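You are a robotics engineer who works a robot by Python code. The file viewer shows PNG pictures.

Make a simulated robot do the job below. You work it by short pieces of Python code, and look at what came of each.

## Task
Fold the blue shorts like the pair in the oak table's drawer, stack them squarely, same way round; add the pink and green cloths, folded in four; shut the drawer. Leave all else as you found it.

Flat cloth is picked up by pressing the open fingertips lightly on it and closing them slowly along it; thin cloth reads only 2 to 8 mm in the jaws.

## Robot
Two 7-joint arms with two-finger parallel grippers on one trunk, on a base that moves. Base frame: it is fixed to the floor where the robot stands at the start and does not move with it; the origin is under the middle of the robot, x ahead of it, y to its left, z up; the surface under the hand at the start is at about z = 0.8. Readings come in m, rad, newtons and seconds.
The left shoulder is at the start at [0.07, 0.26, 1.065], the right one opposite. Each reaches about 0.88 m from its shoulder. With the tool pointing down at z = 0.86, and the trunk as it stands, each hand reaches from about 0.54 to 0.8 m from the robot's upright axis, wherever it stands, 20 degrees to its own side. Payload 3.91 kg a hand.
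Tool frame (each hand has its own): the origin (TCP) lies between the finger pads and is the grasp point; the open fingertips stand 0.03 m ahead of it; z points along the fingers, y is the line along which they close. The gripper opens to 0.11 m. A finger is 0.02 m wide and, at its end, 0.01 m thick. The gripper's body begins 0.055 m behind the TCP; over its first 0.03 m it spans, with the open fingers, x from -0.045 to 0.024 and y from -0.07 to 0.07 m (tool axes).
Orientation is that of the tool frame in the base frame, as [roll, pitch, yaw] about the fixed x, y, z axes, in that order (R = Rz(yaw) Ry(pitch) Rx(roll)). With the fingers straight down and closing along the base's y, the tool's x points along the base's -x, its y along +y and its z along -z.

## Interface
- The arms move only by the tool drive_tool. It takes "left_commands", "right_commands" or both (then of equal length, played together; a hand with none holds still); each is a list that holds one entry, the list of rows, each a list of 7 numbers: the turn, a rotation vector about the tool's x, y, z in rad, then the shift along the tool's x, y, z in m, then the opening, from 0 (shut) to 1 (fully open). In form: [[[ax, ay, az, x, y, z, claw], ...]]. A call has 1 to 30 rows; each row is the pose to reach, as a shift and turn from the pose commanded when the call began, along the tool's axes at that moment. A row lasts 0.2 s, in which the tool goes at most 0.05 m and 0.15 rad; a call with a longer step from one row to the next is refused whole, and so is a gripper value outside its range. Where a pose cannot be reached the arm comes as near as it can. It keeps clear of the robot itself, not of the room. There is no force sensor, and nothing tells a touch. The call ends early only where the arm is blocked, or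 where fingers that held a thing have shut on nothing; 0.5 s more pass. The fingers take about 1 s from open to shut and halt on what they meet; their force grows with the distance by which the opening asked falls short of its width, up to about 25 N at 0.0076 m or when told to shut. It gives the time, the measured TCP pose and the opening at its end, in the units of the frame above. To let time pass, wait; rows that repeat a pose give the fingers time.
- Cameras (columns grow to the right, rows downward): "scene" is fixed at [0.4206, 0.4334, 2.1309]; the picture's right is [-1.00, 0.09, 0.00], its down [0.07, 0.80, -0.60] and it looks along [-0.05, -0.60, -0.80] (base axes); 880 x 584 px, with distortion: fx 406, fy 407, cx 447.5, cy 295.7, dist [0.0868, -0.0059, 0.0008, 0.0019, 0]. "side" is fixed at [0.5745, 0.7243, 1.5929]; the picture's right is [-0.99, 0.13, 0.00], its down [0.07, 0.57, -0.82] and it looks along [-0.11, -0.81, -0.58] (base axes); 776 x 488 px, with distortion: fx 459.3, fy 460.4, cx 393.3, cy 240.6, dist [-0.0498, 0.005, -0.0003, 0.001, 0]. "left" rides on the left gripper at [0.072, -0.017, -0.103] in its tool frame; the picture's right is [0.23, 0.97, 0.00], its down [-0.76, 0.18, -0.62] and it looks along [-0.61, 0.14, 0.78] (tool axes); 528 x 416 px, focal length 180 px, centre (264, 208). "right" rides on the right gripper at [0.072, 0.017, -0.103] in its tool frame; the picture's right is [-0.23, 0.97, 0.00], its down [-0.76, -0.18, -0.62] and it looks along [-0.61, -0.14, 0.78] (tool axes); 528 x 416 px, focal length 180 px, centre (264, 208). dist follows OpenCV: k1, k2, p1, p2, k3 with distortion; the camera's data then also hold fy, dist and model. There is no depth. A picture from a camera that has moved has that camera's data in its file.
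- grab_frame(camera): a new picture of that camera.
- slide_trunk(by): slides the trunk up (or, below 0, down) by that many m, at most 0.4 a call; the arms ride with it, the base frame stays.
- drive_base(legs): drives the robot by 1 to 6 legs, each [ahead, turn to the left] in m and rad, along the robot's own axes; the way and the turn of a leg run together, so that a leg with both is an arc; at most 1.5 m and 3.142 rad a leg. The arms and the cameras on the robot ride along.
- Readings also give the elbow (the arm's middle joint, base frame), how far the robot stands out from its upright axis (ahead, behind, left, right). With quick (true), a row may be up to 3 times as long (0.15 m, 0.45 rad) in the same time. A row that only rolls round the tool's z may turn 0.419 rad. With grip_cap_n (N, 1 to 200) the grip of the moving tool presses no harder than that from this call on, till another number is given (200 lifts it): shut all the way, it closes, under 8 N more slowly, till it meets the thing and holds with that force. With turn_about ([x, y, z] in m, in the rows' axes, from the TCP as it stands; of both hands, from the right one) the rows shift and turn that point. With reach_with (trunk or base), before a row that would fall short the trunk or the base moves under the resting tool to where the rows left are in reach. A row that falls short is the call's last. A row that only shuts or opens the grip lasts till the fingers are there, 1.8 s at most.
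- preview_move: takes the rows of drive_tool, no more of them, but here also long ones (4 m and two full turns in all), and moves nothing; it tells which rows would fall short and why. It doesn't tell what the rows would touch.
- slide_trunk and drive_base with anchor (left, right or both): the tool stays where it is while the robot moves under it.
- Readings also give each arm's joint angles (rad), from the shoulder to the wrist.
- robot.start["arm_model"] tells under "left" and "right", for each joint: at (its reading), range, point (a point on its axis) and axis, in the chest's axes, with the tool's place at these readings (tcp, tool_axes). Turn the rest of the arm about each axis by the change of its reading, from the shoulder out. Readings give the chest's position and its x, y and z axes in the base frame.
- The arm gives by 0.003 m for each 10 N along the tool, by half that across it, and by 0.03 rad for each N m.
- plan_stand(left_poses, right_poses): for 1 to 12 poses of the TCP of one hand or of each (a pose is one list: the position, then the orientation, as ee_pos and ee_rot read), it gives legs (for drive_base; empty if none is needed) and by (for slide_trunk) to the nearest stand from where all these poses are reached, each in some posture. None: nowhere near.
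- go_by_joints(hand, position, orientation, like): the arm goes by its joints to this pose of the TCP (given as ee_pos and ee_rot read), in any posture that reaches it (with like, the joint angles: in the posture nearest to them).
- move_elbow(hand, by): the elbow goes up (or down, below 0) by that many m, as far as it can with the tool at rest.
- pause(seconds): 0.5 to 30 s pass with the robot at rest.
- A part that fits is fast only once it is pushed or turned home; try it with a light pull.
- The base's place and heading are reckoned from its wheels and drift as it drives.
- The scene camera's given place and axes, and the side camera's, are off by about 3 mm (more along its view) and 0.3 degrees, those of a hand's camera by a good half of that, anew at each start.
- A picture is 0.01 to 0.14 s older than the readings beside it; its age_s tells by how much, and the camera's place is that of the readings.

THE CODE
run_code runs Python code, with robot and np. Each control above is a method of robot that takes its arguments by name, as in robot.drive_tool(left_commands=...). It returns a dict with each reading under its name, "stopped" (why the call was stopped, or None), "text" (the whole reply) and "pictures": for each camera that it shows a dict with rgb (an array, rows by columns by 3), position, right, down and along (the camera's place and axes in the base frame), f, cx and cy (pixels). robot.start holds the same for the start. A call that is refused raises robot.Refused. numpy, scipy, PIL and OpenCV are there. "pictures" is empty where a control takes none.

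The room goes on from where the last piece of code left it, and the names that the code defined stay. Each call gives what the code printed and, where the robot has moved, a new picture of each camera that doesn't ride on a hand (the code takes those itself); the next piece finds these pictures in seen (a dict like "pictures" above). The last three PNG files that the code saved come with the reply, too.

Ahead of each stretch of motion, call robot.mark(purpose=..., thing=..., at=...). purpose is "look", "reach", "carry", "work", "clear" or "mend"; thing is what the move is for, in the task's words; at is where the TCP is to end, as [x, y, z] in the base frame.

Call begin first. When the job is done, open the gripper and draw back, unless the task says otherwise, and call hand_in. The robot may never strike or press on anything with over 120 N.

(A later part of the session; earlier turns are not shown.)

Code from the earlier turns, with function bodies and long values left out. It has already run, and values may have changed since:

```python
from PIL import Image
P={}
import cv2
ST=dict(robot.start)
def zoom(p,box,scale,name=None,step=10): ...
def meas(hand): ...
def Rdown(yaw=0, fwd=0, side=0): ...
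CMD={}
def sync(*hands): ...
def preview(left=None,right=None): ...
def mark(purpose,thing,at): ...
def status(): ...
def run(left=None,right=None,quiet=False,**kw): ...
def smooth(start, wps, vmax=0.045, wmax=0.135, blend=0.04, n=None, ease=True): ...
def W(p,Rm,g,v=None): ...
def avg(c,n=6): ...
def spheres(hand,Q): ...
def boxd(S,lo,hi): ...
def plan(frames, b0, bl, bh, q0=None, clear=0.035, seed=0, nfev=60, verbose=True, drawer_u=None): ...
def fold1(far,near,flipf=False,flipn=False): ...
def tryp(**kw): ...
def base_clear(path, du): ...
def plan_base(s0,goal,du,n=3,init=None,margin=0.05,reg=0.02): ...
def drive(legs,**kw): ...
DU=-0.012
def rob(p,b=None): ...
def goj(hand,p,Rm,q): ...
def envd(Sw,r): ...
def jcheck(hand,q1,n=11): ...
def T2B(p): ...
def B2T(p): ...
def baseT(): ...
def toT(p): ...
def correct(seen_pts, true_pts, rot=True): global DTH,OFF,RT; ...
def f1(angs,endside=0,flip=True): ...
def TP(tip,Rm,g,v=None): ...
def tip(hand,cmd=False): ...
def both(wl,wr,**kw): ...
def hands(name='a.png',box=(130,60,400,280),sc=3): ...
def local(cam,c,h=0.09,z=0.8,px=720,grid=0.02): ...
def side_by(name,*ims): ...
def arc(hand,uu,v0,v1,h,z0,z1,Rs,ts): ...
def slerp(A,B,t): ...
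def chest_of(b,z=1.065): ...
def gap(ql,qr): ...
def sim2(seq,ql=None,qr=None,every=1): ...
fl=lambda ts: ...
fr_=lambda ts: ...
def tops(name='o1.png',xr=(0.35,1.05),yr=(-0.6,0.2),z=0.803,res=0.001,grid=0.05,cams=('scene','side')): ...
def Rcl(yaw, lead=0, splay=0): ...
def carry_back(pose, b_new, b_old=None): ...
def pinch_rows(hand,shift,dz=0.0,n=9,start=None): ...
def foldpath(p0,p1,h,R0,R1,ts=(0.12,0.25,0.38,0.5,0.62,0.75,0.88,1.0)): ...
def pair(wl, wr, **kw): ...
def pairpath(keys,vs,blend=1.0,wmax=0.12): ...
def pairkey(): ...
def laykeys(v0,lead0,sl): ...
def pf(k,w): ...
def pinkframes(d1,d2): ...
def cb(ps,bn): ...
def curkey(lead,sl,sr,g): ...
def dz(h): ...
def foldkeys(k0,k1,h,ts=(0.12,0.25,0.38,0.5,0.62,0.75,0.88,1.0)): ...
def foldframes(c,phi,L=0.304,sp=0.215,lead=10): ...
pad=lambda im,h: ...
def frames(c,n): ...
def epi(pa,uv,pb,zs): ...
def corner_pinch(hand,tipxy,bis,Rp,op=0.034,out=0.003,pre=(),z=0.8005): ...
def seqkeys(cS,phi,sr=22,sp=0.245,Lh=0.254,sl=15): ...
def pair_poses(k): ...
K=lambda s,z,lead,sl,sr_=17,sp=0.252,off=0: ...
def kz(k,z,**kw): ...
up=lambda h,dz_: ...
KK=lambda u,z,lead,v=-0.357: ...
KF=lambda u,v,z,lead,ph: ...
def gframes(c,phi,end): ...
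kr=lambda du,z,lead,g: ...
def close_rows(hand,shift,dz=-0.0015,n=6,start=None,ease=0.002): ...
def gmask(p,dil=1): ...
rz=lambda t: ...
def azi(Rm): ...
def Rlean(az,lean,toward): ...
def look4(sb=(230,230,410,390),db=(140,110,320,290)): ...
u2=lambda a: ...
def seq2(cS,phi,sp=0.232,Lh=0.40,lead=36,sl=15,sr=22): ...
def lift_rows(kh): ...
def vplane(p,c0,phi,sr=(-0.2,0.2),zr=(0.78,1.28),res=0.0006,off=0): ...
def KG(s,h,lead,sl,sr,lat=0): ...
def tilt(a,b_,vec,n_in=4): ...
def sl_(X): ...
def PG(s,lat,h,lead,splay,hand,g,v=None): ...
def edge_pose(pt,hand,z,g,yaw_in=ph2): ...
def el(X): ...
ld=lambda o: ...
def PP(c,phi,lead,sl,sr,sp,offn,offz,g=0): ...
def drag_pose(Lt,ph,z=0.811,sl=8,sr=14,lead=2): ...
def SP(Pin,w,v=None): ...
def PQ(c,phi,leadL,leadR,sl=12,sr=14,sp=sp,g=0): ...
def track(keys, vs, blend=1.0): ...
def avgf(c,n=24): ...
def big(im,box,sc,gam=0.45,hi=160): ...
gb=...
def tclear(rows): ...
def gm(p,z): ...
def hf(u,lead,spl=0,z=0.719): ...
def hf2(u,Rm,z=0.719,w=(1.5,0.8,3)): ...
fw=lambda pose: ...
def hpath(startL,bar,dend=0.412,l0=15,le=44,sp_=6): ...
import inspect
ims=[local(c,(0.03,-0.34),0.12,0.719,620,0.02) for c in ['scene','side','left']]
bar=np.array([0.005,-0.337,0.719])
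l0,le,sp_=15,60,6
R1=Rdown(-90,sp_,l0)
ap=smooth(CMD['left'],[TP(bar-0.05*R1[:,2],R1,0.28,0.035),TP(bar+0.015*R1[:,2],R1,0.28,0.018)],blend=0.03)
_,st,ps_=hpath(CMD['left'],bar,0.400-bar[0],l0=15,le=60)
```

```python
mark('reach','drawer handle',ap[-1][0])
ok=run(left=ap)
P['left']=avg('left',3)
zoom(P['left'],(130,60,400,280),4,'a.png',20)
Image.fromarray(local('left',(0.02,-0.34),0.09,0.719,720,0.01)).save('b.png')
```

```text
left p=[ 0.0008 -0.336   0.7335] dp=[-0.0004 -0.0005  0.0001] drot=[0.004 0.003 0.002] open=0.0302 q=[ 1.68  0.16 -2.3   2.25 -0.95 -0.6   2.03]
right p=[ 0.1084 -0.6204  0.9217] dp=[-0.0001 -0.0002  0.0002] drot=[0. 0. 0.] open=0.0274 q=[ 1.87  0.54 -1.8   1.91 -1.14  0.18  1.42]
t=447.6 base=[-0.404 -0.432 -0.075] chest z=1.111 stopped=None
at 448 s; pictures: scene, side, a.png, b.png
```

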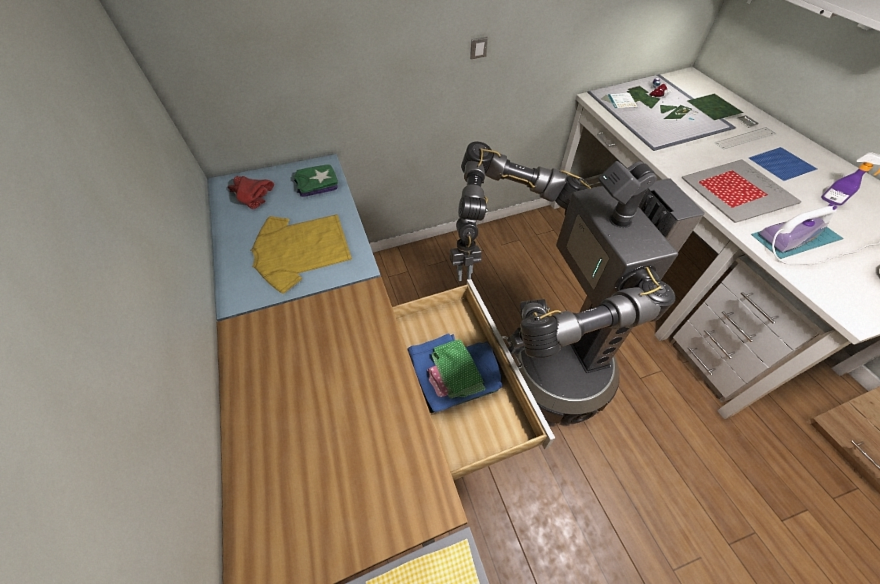

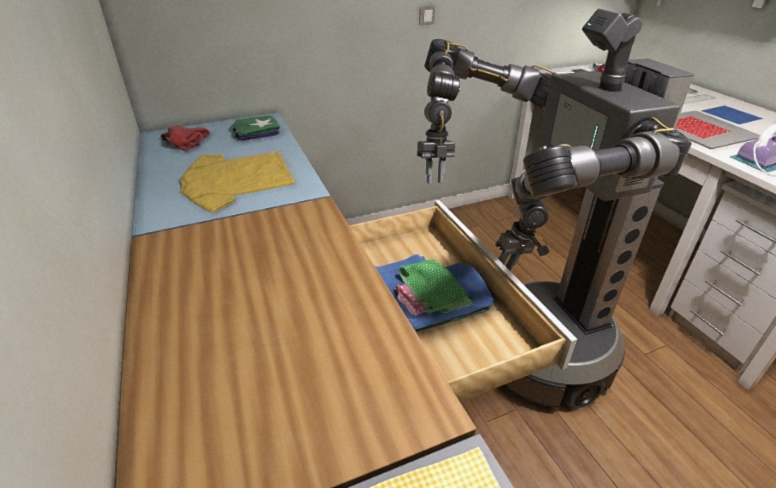

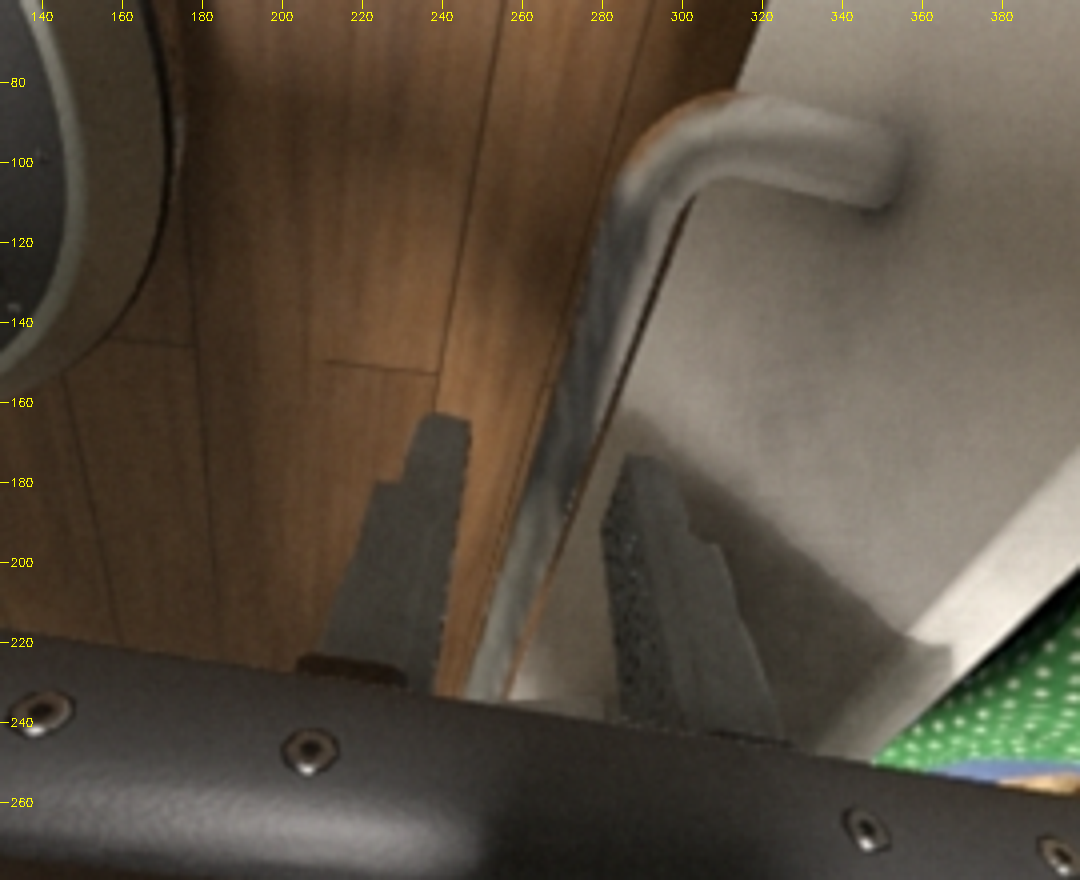

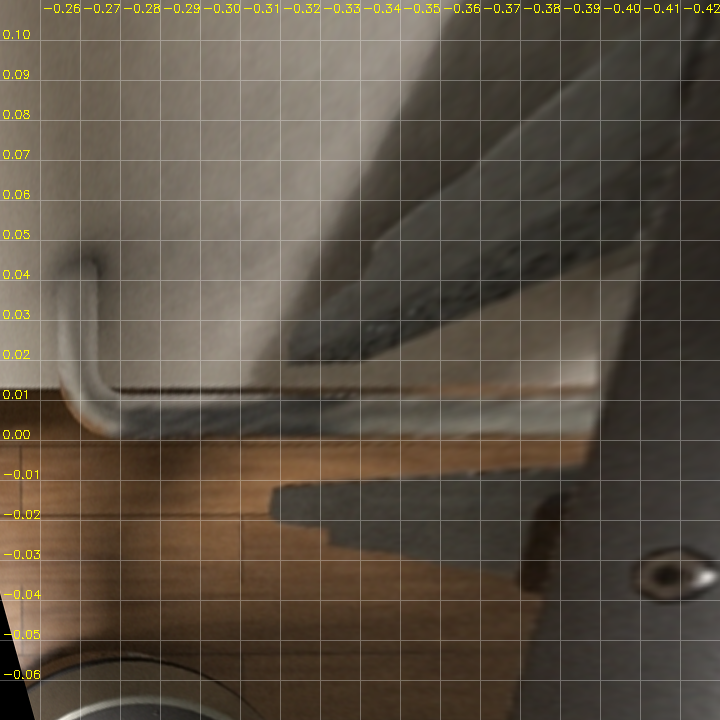

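```python
st=[CMD['left'][0].copy(),R1,0.0]
_,_,ps_=hpath(CMD['left'],bar,0.400-bar[0],l0=15,le=60)
print([round(float((r[0]+0.015*r[1][:,2])[0]),3) for r in ps_])
mark('work','drawer',ps_[-1][0])
ok=run(left=[st],grip_cap_n=200)
if ok and 0.003<ST['left_opening']<0.014:
    if tryp(left=ps_):
        ok=run(left=ps_)
for c in ['left','right']: P[c]=avg(c,3)
zoom(P['left'],(0,0,528,416),2,'a.png',40)
zoom(P['right'],(0,0,528,416),2,'b.png',40)
```

```text
[0.015, 0.043, 0.073, 0.102, 0.131, 0.16, 0.189, 0.218, 0.247, 0.276, 0.305, 0.334, 0.362, 0.377, 0.386, 0.396, 0.405, 0.408]
left p=[ 0.0019 -0.3361  0.7336] dp=[ 0.0008 -0.0006  0.0002] drot=[ 0.007  0.001 -0.006] open=0.0101 q=[ 1.68  0.16 -2.3   2.25 -0.95 -0.6   2.02]
right p=[ 0.1085 -0.6206  0.9213] dp=[-0.     -0.0004 -0.0002] drot=[0. 0. 0.] open=0.0274 q=[ 1.87  0.54 -1.8   1.91 -1.14  0.18  1.42]
t=448.4 base=[-0.404 -0.432 -0.075] chest z=1.111 stopped=None
18 every row is in reach
left p=[ 0.3875 -0.3357  0.723 ] dp=[-0.0075  0.0005 -0.0035] drot=[ 0.019  0.012 -0.011] open=0.0110 q=[ 1.35  0.2  -2.16  1.02 -0.21 -0.68  0.83]
right p=[ 0.1069 -0.6204  0.9224] dp=[-0.0016 -0.0002  0.0009] drot=[-0.    -0.001 -0.   ] open=0.0274 q=[ 1.87  0.54 -1.8   1.91 -1.14  0.18  1.42]
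t=452.3 base=[-0.404 -0.432 -0.075] chest z=1.111 stopped=None
at 452 s; pictures: scene, side, a.png, b.png
```

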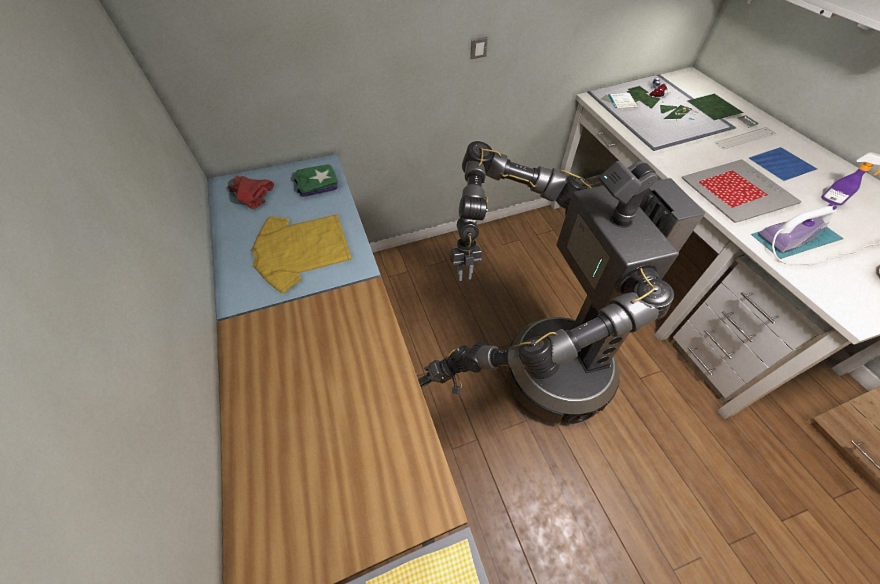

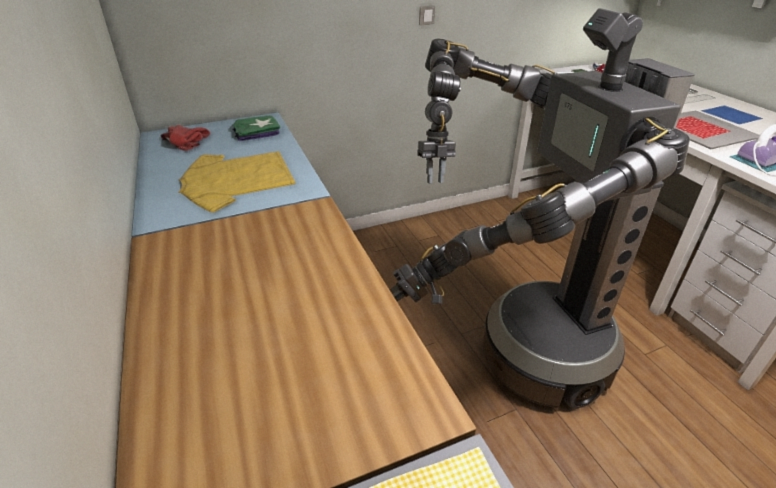

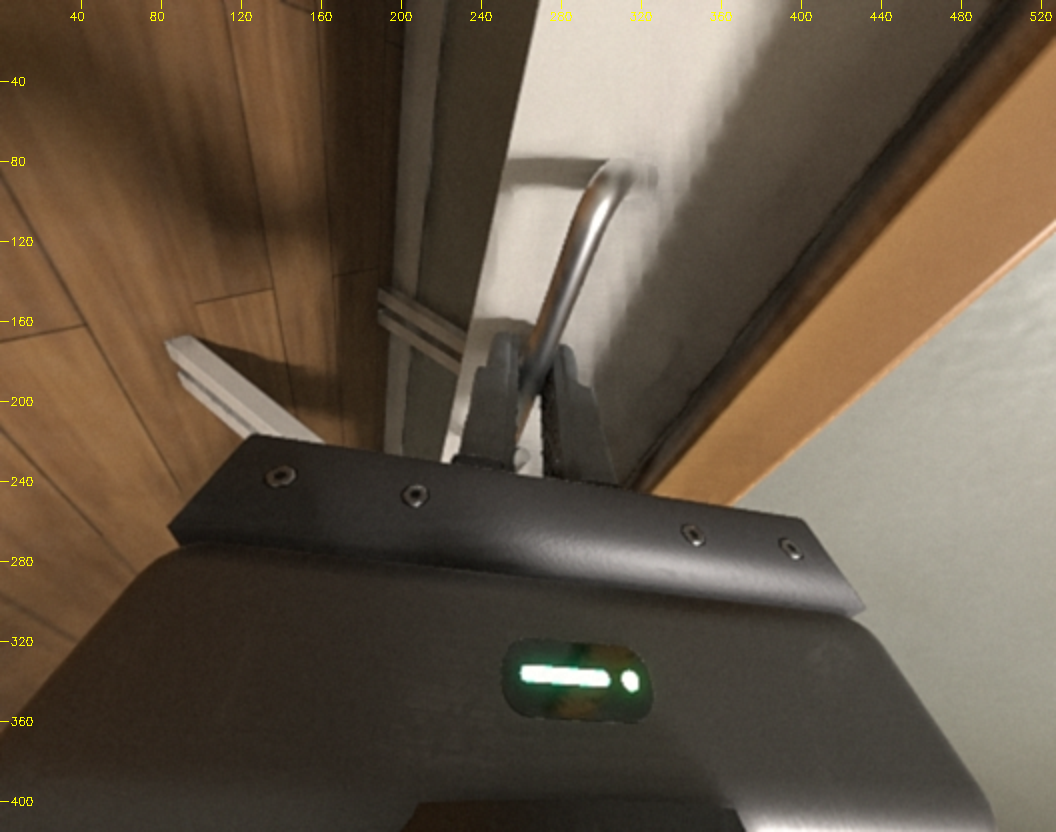

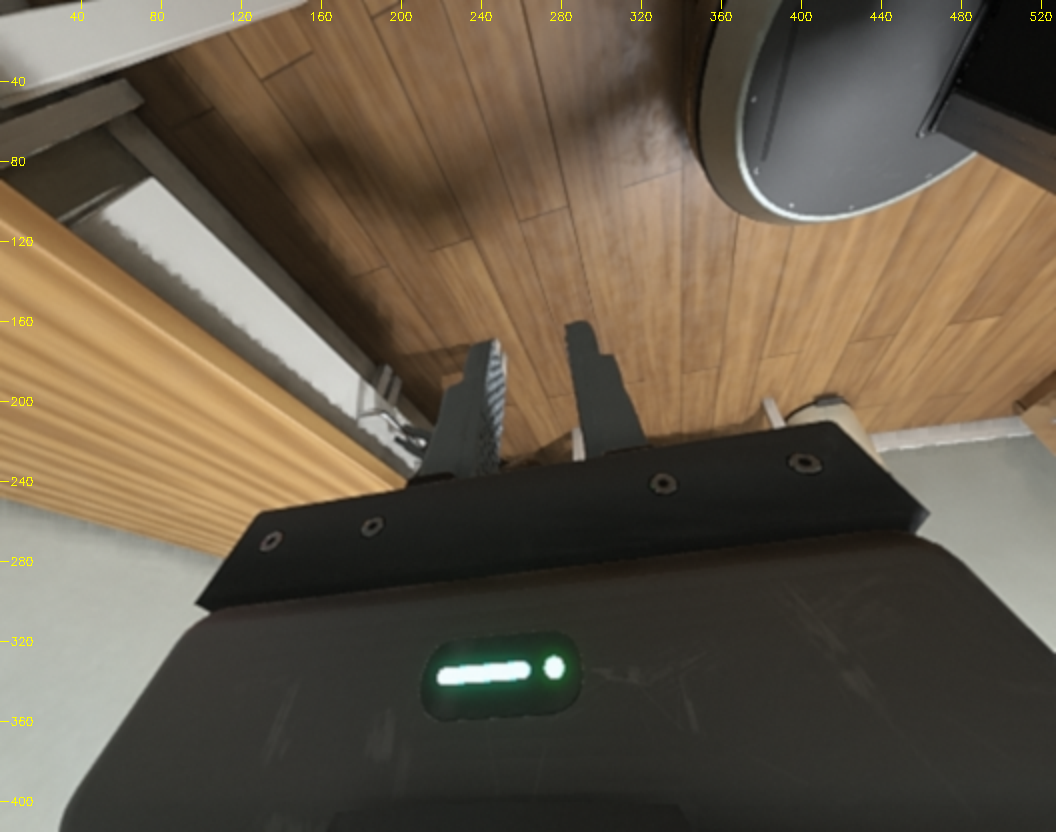

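```python
for c in ['left','right']: P[c]=avg(c,6)
pl=toT(P['left']); pr=toT(P['right'])
print('left cam',np.round(pl['position'],3),'right cam',np.round(pr['position'],3))
a=local('left',(0.41,-0.30),0.07,0.719,620,0.01)
b=local('left',(0.41,-0.32),0.07,0.801,620,0.01)
c=local('right',(0.41,-0.55),0.14,0.801,620,0.02)
side_by('a.png',a,b,c)
zoom(P['right'],(0,30,230,250),5,'b.png',20)
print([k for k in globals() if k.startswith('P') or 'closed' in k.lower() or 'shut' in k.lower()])
```

```text
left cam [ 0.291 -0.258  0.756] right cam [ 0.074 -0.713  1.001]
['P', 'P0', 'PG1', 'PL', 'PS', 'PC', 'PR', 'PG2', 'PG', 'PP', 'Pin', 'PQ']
at 452 s; pictures: a.png, b.png
```

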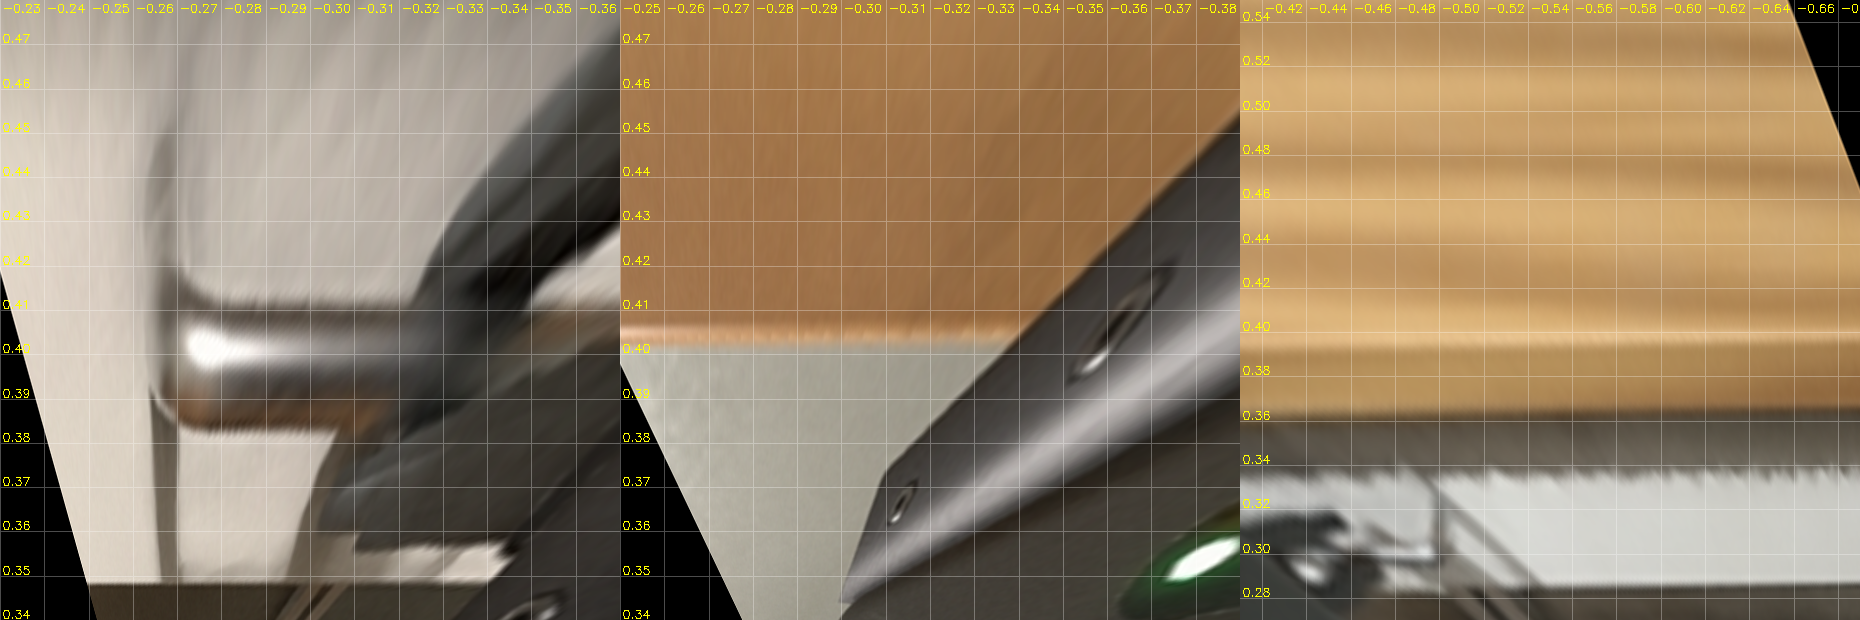

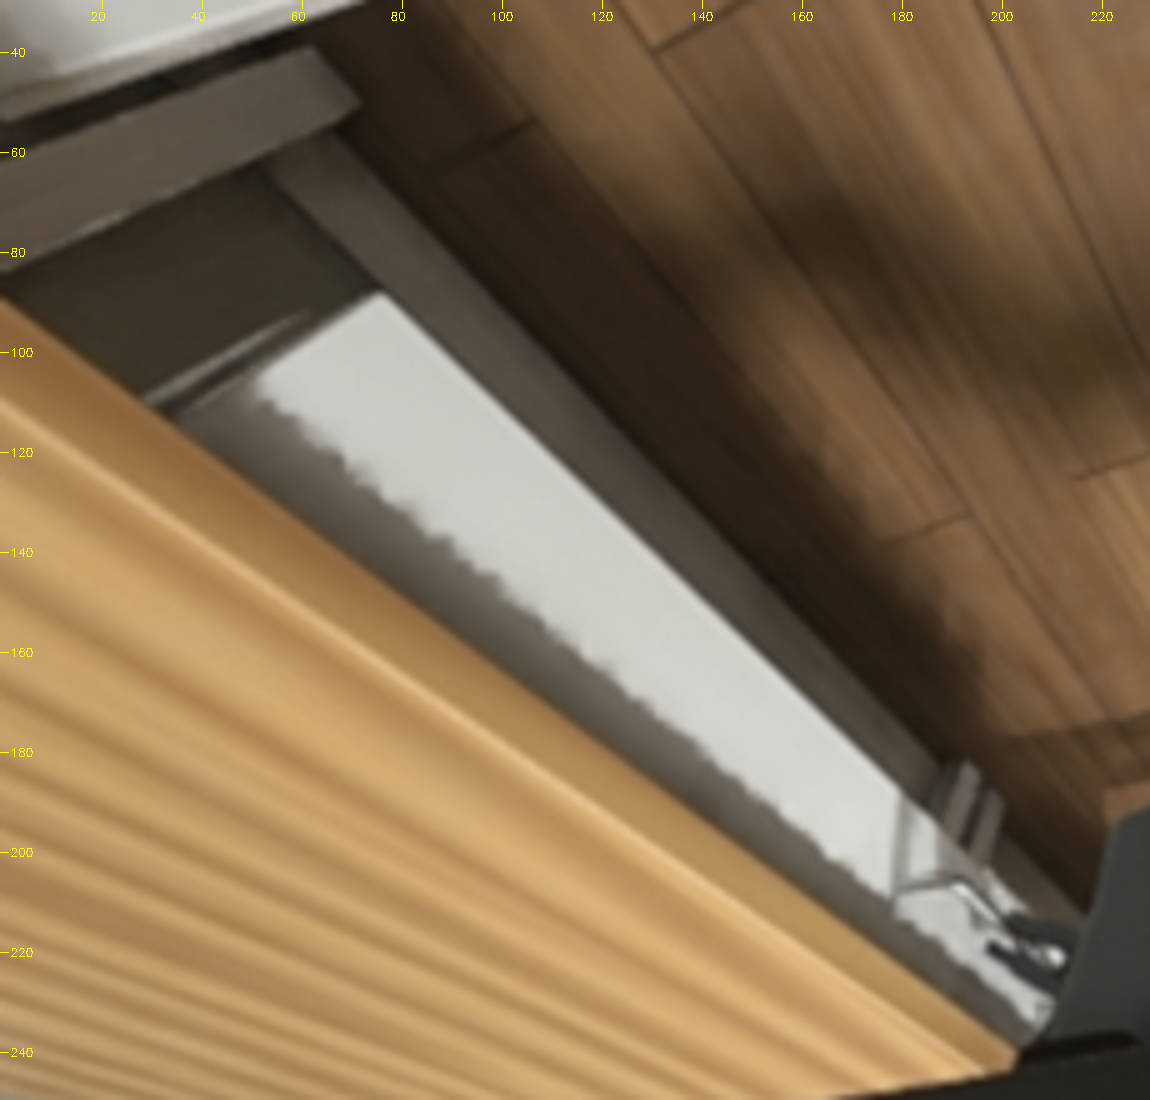

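```python
p0=meas('left')[0].copy(); Pold=P['left']
c0=CMD['left']
rows=[[c0[0]+[d,0,0],c0[1],0.0] for d in (0.003,0.006)]
mark('work','drawer',rows[-1][0])
run(left=rows)
print('moved',np.round(meas('left')[0]-p0,4))
for c in ['left','right']: P[c]=avg(c,6)
a=local('left',(0.41,-0.30),0.07,0.719,620,0.01)
b=local('left',(0.41,-0.32),0.07,0.801,620,0.01)
c=local('right',(0.41,-0.55),0.14,0.801,620,0.02)
side_by('a.png',a,b,c)
side_by('b.png',zoom(Pold,(220,40,420,240),4,None,20),zoom(P['left'],(220,40,420,240),4,None,20))
```

```text
left p=[ 0.3932 -0.3356  0.7229] dp=[-0.0078  0.0006 -0.0036] drot=[ 0.019  0.01  -0.008] open=0.0110 q=[ 1.35  0.18 -2.16  0.99 -0.21 -0.66  0.82]
right p=[ 0.107  -0.6204  0.9223] dp=[-0.0015 -0.0002  0.0008] drot=[-0.    -0.001 -0.   ] open=0.0274 q=[ 1.87  0.54 -1.8   1.91 -1.14  0.18  1.42]
t=453.1 base=[-0.404 -0.432 -0.075] chest z=1.111 stopped=None
moved [ 0.0057  0.     -0.0001]
at 453 s; pictures: scene, side, a.png, b.png
```

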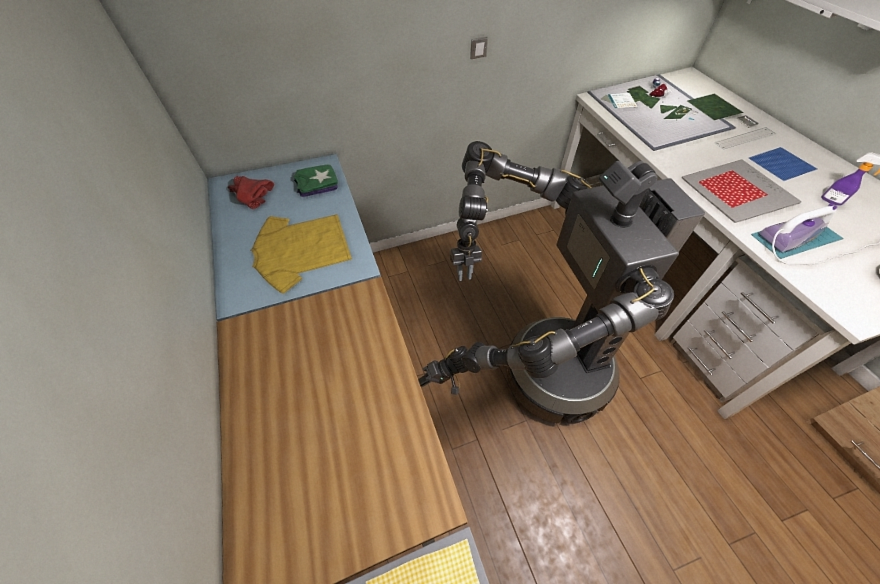

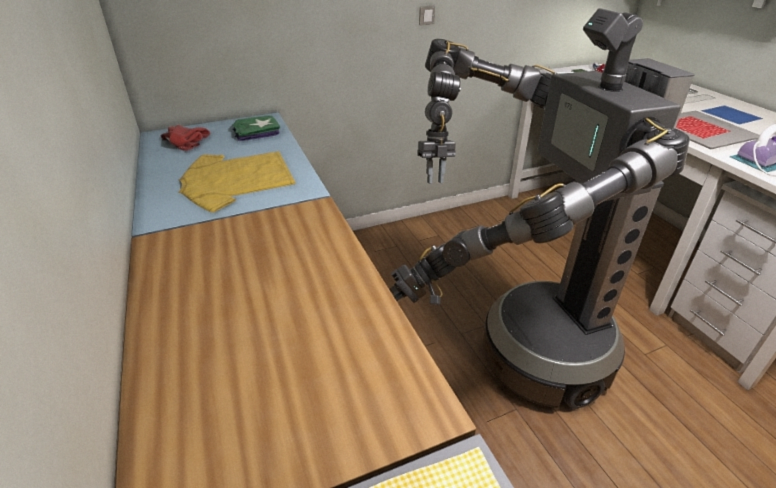

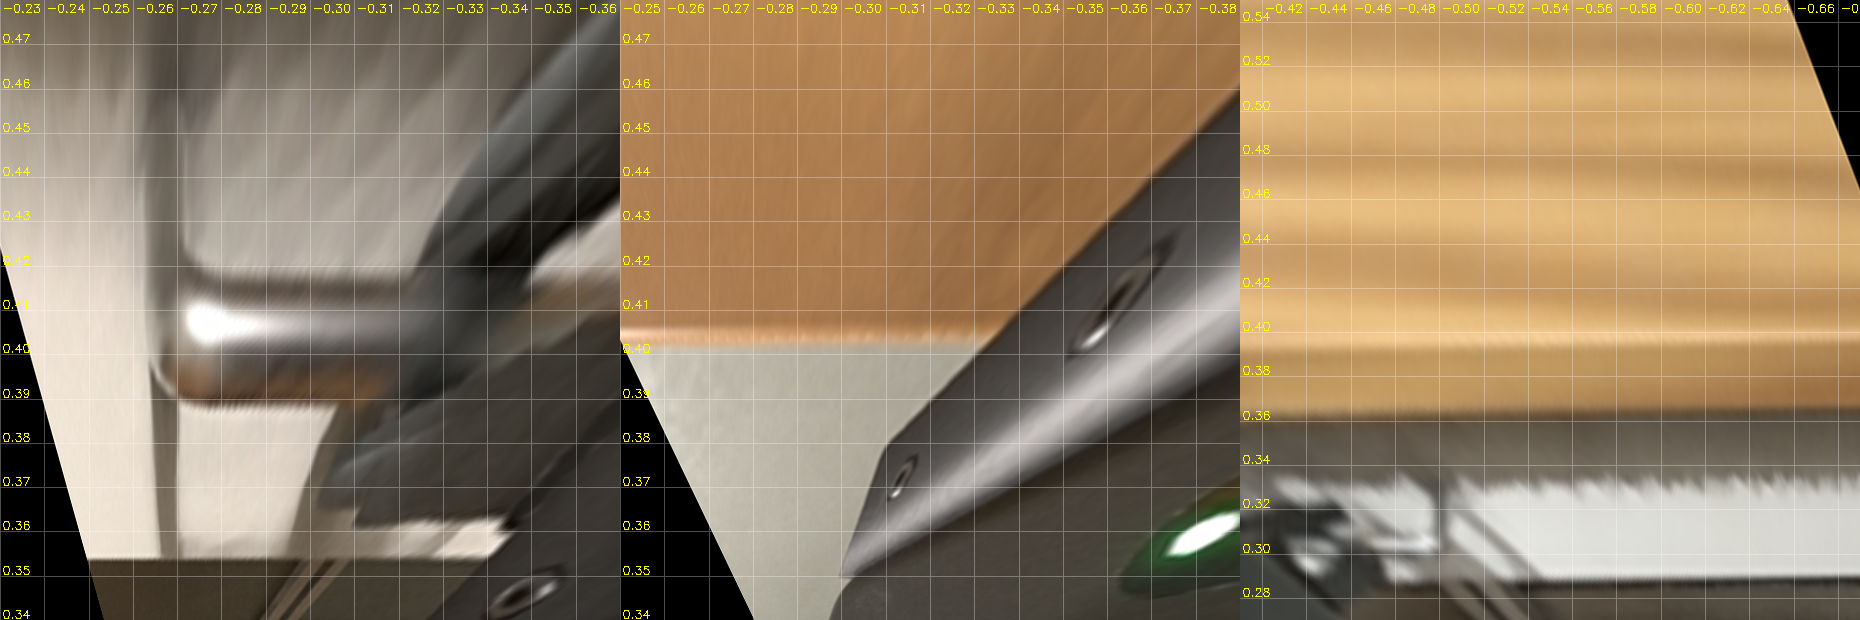

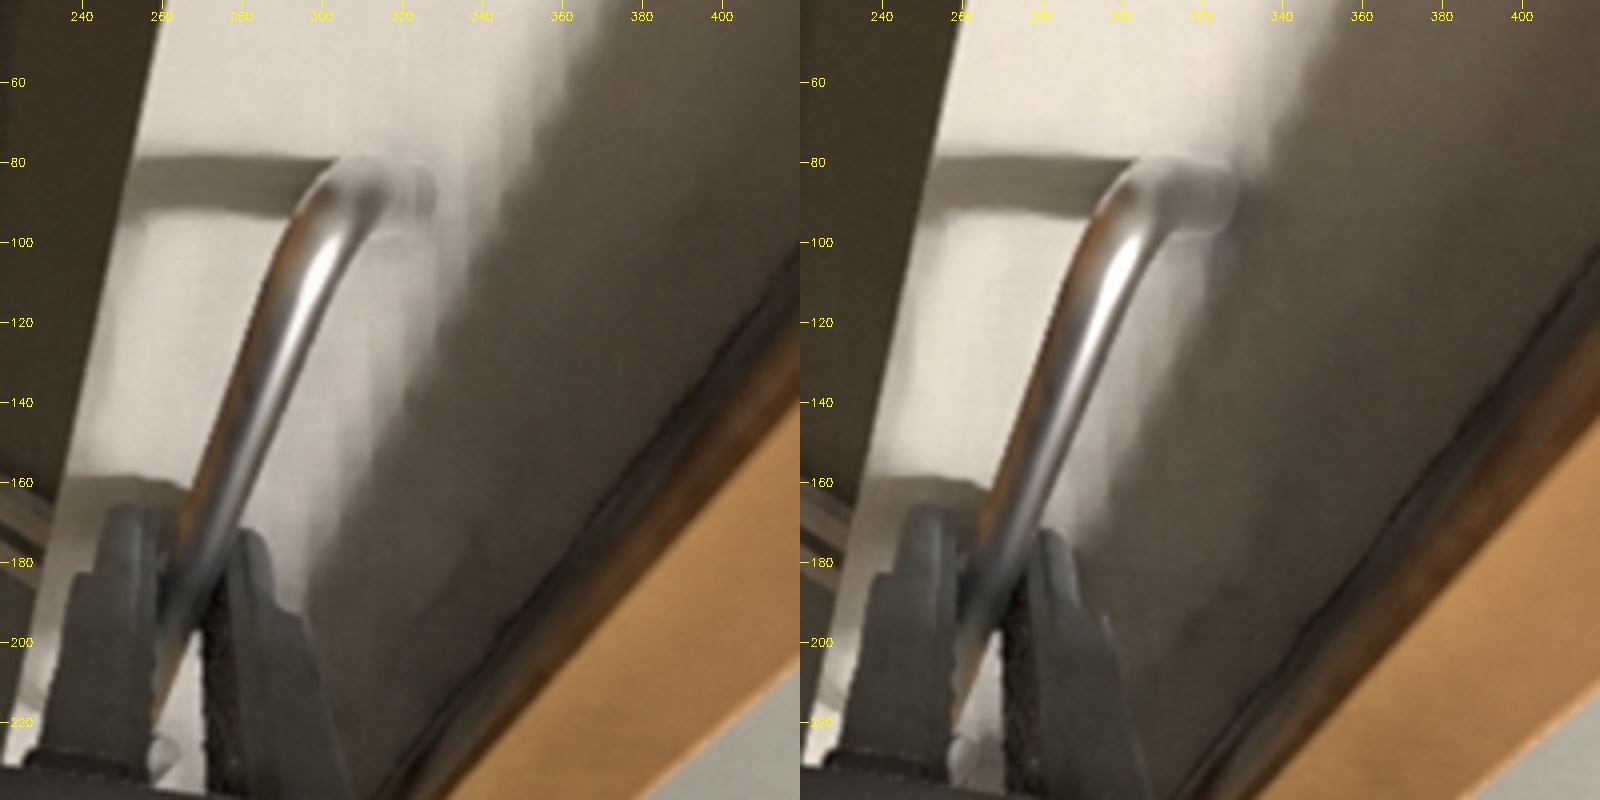

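```python
p0=meas('left')[0].copy(); Pold=P['left']; Prold=P['right']
c0=CMD['left']
rows=[[c0[0]+[d,0,0],c0[1],0.0] for d in (0.004,0.008)]
print('clear',tclear(rows))
mark('work','drawer',rows[-1][0])
run(left=rows)
print('moved',np.round(meas('left')[0]-p0,4))
for c in ['left','right']: P[c]=avg(c,6)
a=local('left',(0.41,-0.30),0.07,0.719,620,0.01)
b=local('left',(0.41,-0.32),0.07,0.801,620,0.01)
c=local('right',(0.41,-0.55),0.14,0.801,620,0.02)
side_by('a.png',a,b,c)
side_by('b.png',zoom(Pold,(220,40,420,240),4,None,20),zoom(P['left'],(220,40,420,240),4,None,20))
```

```text
clear 0.006693385931861126
left p=[ 0.3984 -0.336   0.7218] dp=[-0.0106  0.0002 -0.0047] drot=[ 0.021  0.013 -0.011] open=0.0112 q=[ 1.34  0.17 -2.15  0.94 -0.21 -0.63  0.81]
right p=[ 0.1066 -0.6203  0.9225] dp=[-0.0019 -0.0001  0.001 ] drot=[-0.    -0.001 -0.   ] open=0.0274 q=[ 1.87  0.54 -1.8   1.91 -1.14  0.18  1.42]
t=453.8 base=[-0.404 -0.432 -0.075] chest z=1.111 stopped=None
moved [ 0.0052 -0.0004 -0.0011]
at 454 s; pictures: scene, side, a.png, b.png
```

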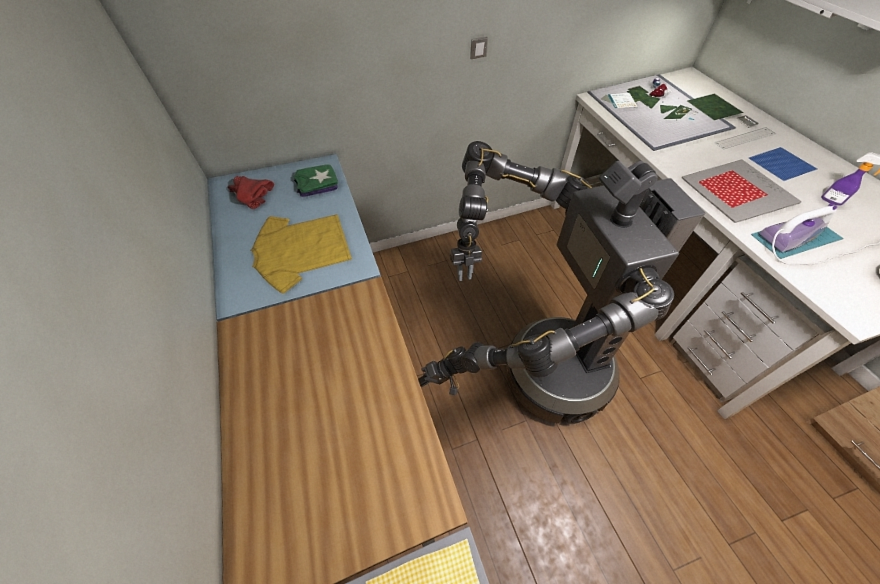

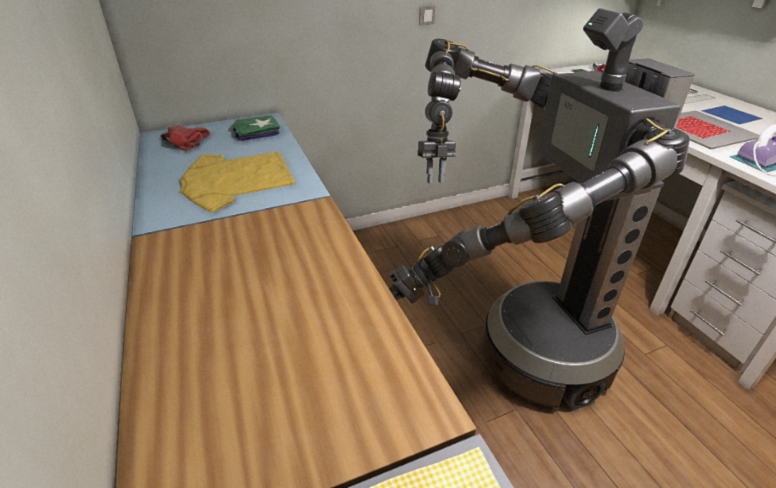

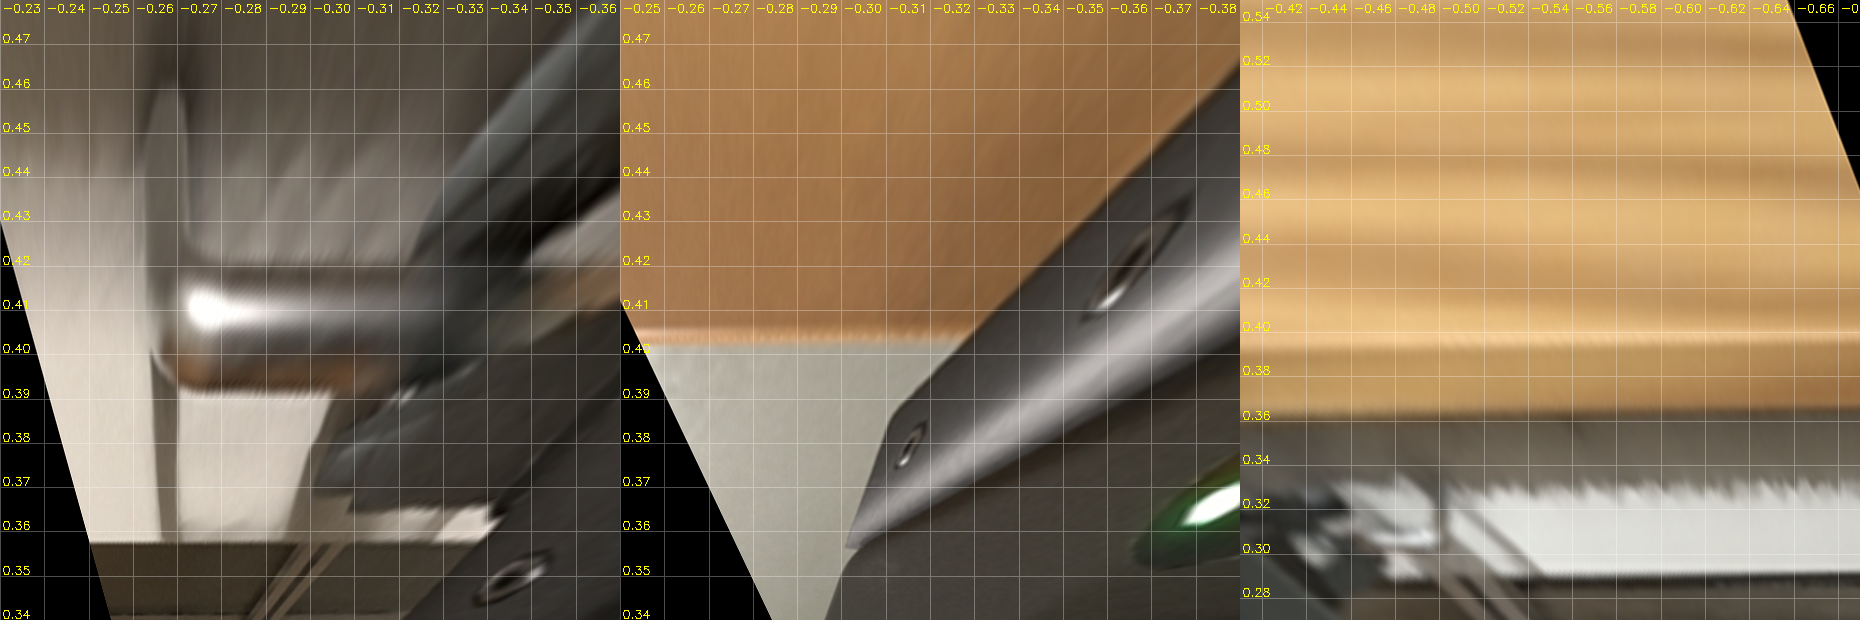

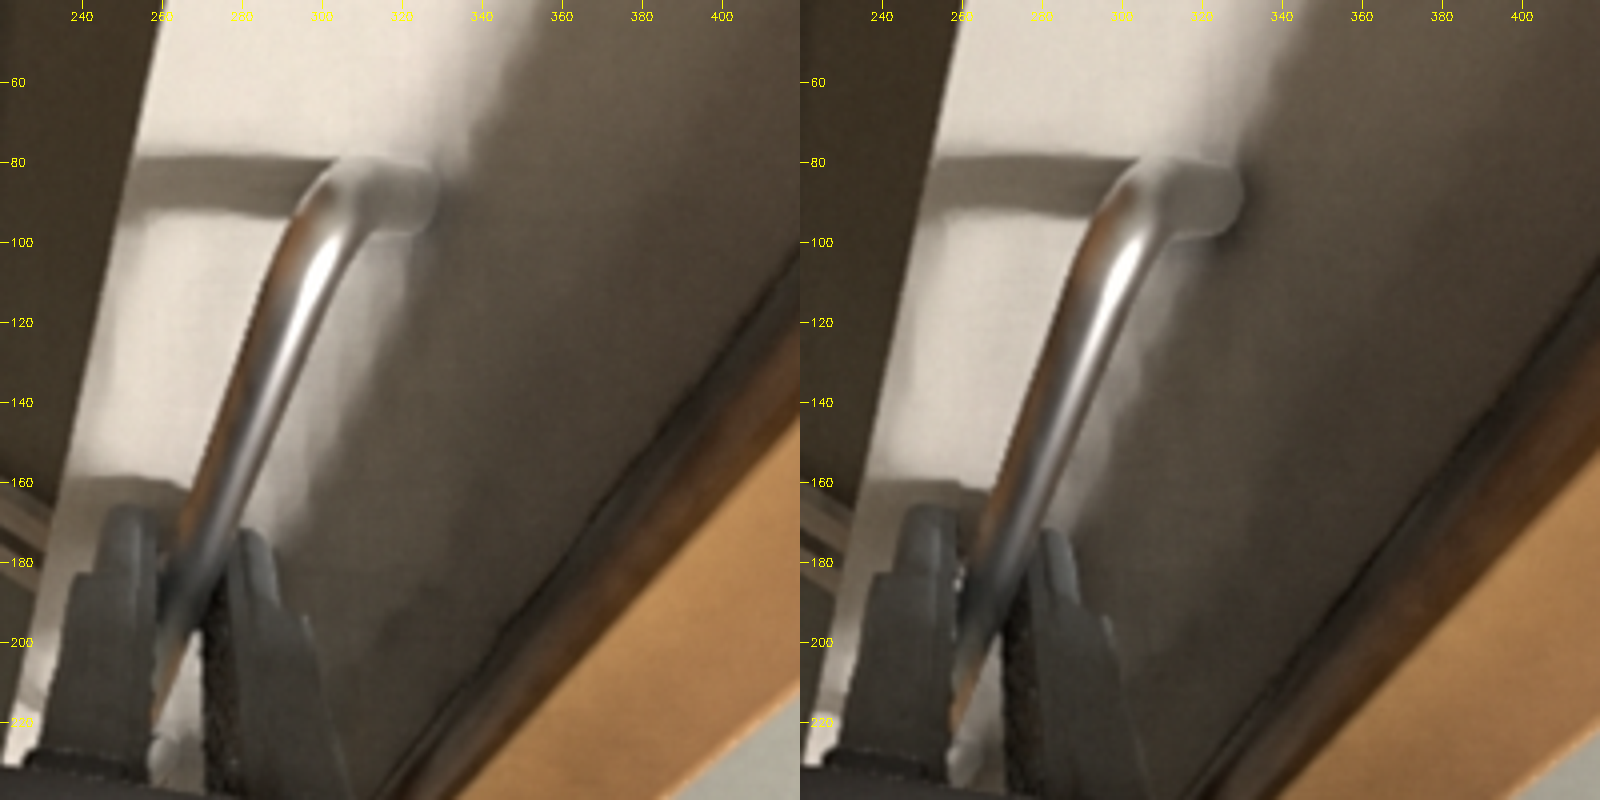

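```python
c0=CMD['left']; R3=c0[1]; pm=meas('left')[0]
pA=pm+[0.001,0,0.0005]
rel=[[pA,R3,0.0],[pA,R3,0.28]]
R4=Rdown(-90,6,45)
back=smooth(rel[-1],[W(pA-0.075*R3[:,2],R3,0.3,0.035),W(pA-0.075*R3[:,2]+[-0.10,0.02,0.06],R4,1.0)],blend=0.03)
rowsL=rel+back
cr=CMD['right']
rowsR=[[cr[0],cr[1],cr[2]]]*2+[[cr[0],cr[1],float(g)] for g in np.linspace(cr[2],1,len(back)+1)[1:]]
for r in back: print(np.round(r[0]+0.03*r[1][:,2],3),round(r[2],2))
print(tclear(rowsL))
if tryp(left=rowsL,right=rowsR):
    mark('clear','drawer handle',rowsL[-1][0])
    run(left=rowsL,right=rowsR)
for c in ['left','right','scene','side']: P[c]=avg(c,6)
zoom(P['left'],(0,0,528,416),2,'a.png',40)
c=local('right',(0.41,-0.55),0.14,0.801,620,0.02)
a=local('left',(0.41,-0.32),0.09,0.719,620,0.01)
side_by('b.png',a,c)
```

```text
[ 0.418 -0.337  0.712] 0.28
[ 0.392 -0.336  0.726] 0.29
[ 0.366 -0.334  0.742] 0.31
[ 0.333 -0.329  0.758] 0.48
[ 0.299 -0.322  0.776] 0.71
[ 0.266 -0.316  0.793] 0.93
[ 0.256 -0.314  0.798] 1.0
0.012483246161427741
9 every row is in reach
left p=[ 0.2343 -0.312   0.8185] dp=[-0.0001  0.0001 -0.0011] drot=[-0.005  0.002  0.002] open=0.1096 q=[ 1.54  0.48 -1.85  1.83 -1.01 -0.85  1.33]
right p=[ 0.1084 -0.6203  0.9216] dp=[-0.0001 -0.0001  0.0001] drot=[0. 0. 0.] open=0.1100 q=[ 1.87  0.54 -1.8   1.91 -1.14  0.18  1.42]
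t=456.3 base=[-0.404 -0.432 -0.075] chest z=1.111 stopped=None
at 456 s; pictures: scene, side, a.png, b.png
```

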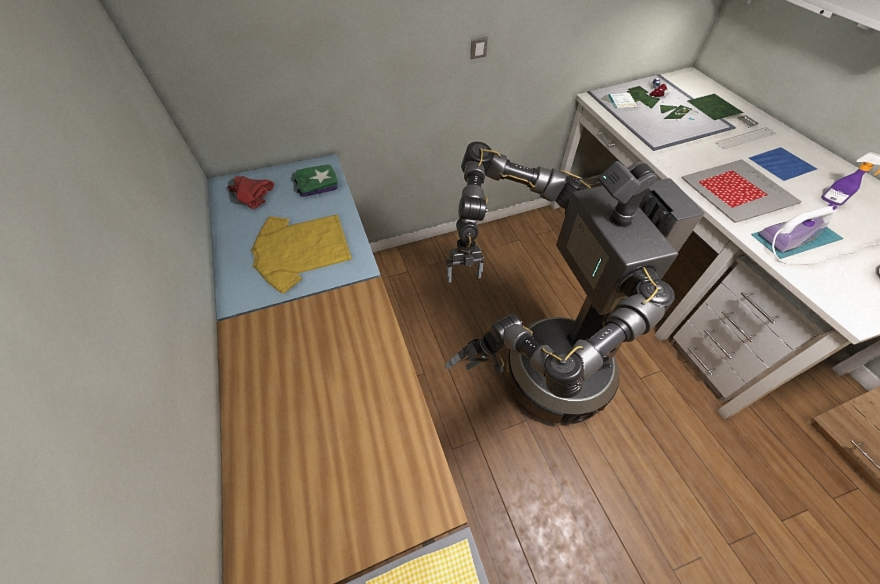

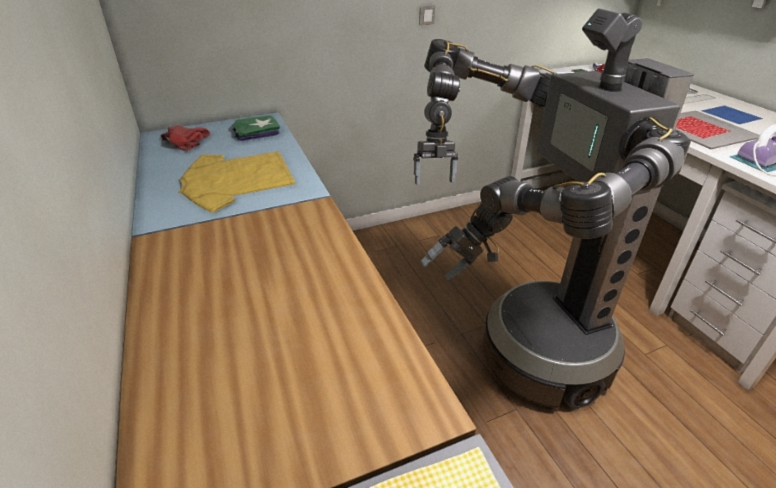

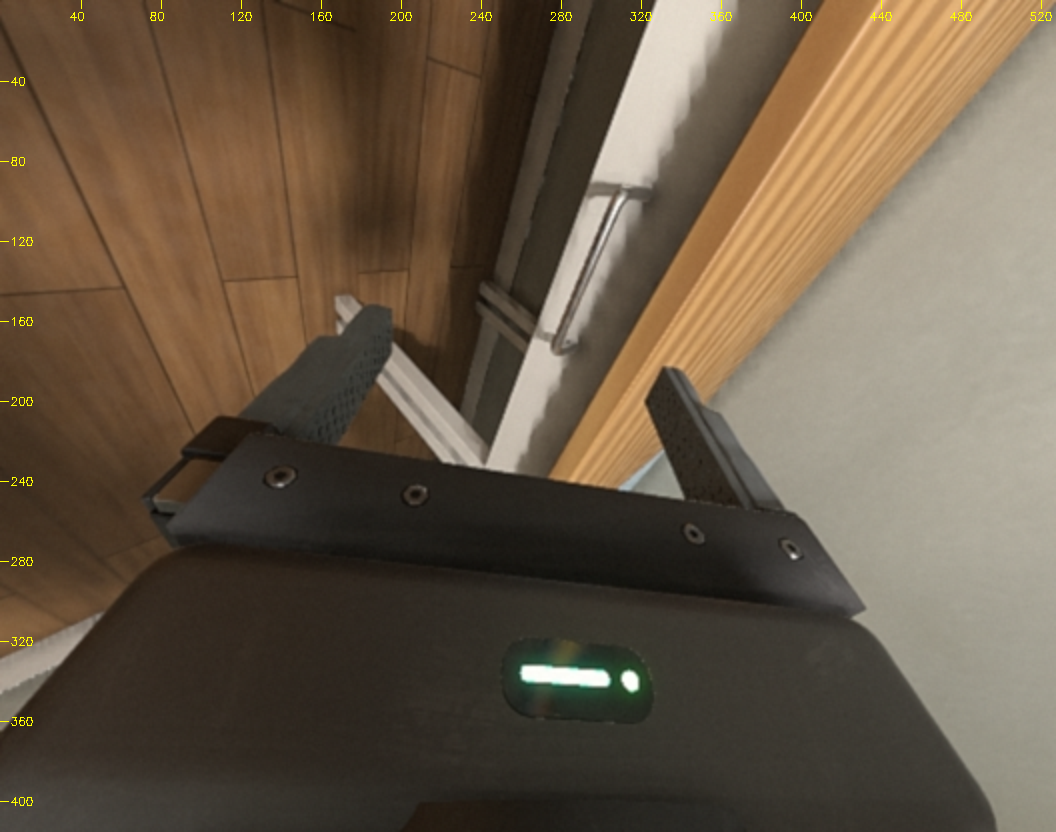

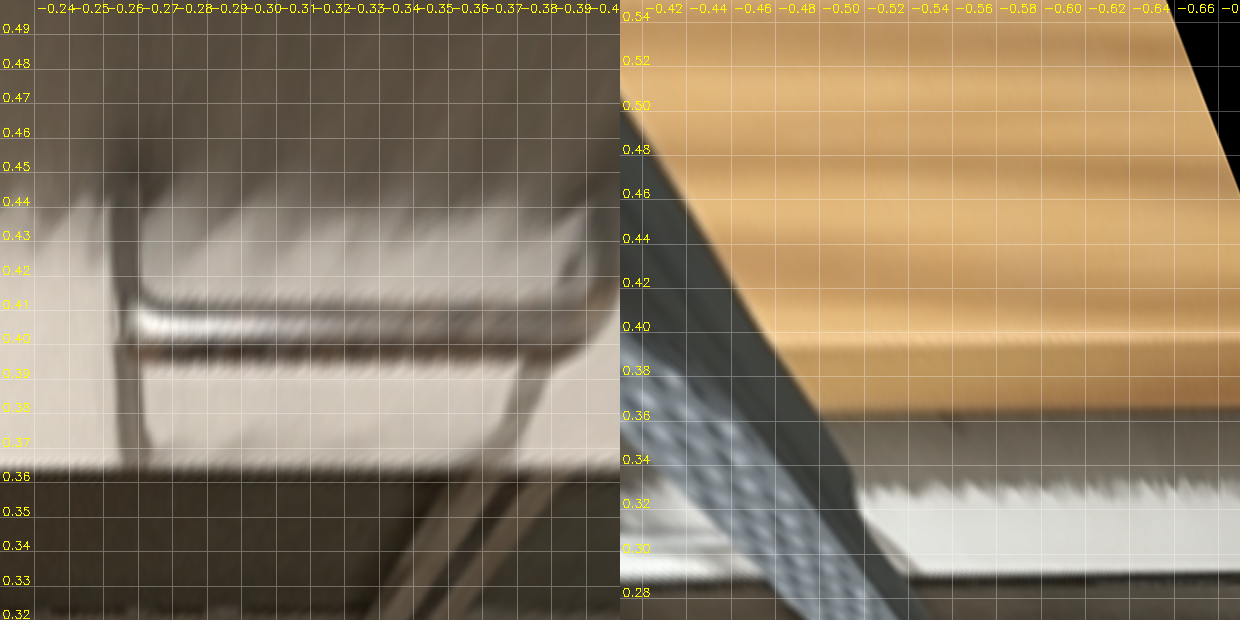

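```python
s0=robot.start['pictures']['scene']['rgb']; s1=P['scene']['rgb']
side_by('a.png',s0,s1)
d=np.abs(cv2.GaussianBlur(s0,(5,5),0).astype(int)-cv2.GaussianBlur(s1,(5,5),0).astype(int)).max(2)
Image.fromarray(np.clip(d*4,0,255).astype(np.uint8)).save('b.png')
```

```text
at 456 s; pictures: a.png, b.png
```

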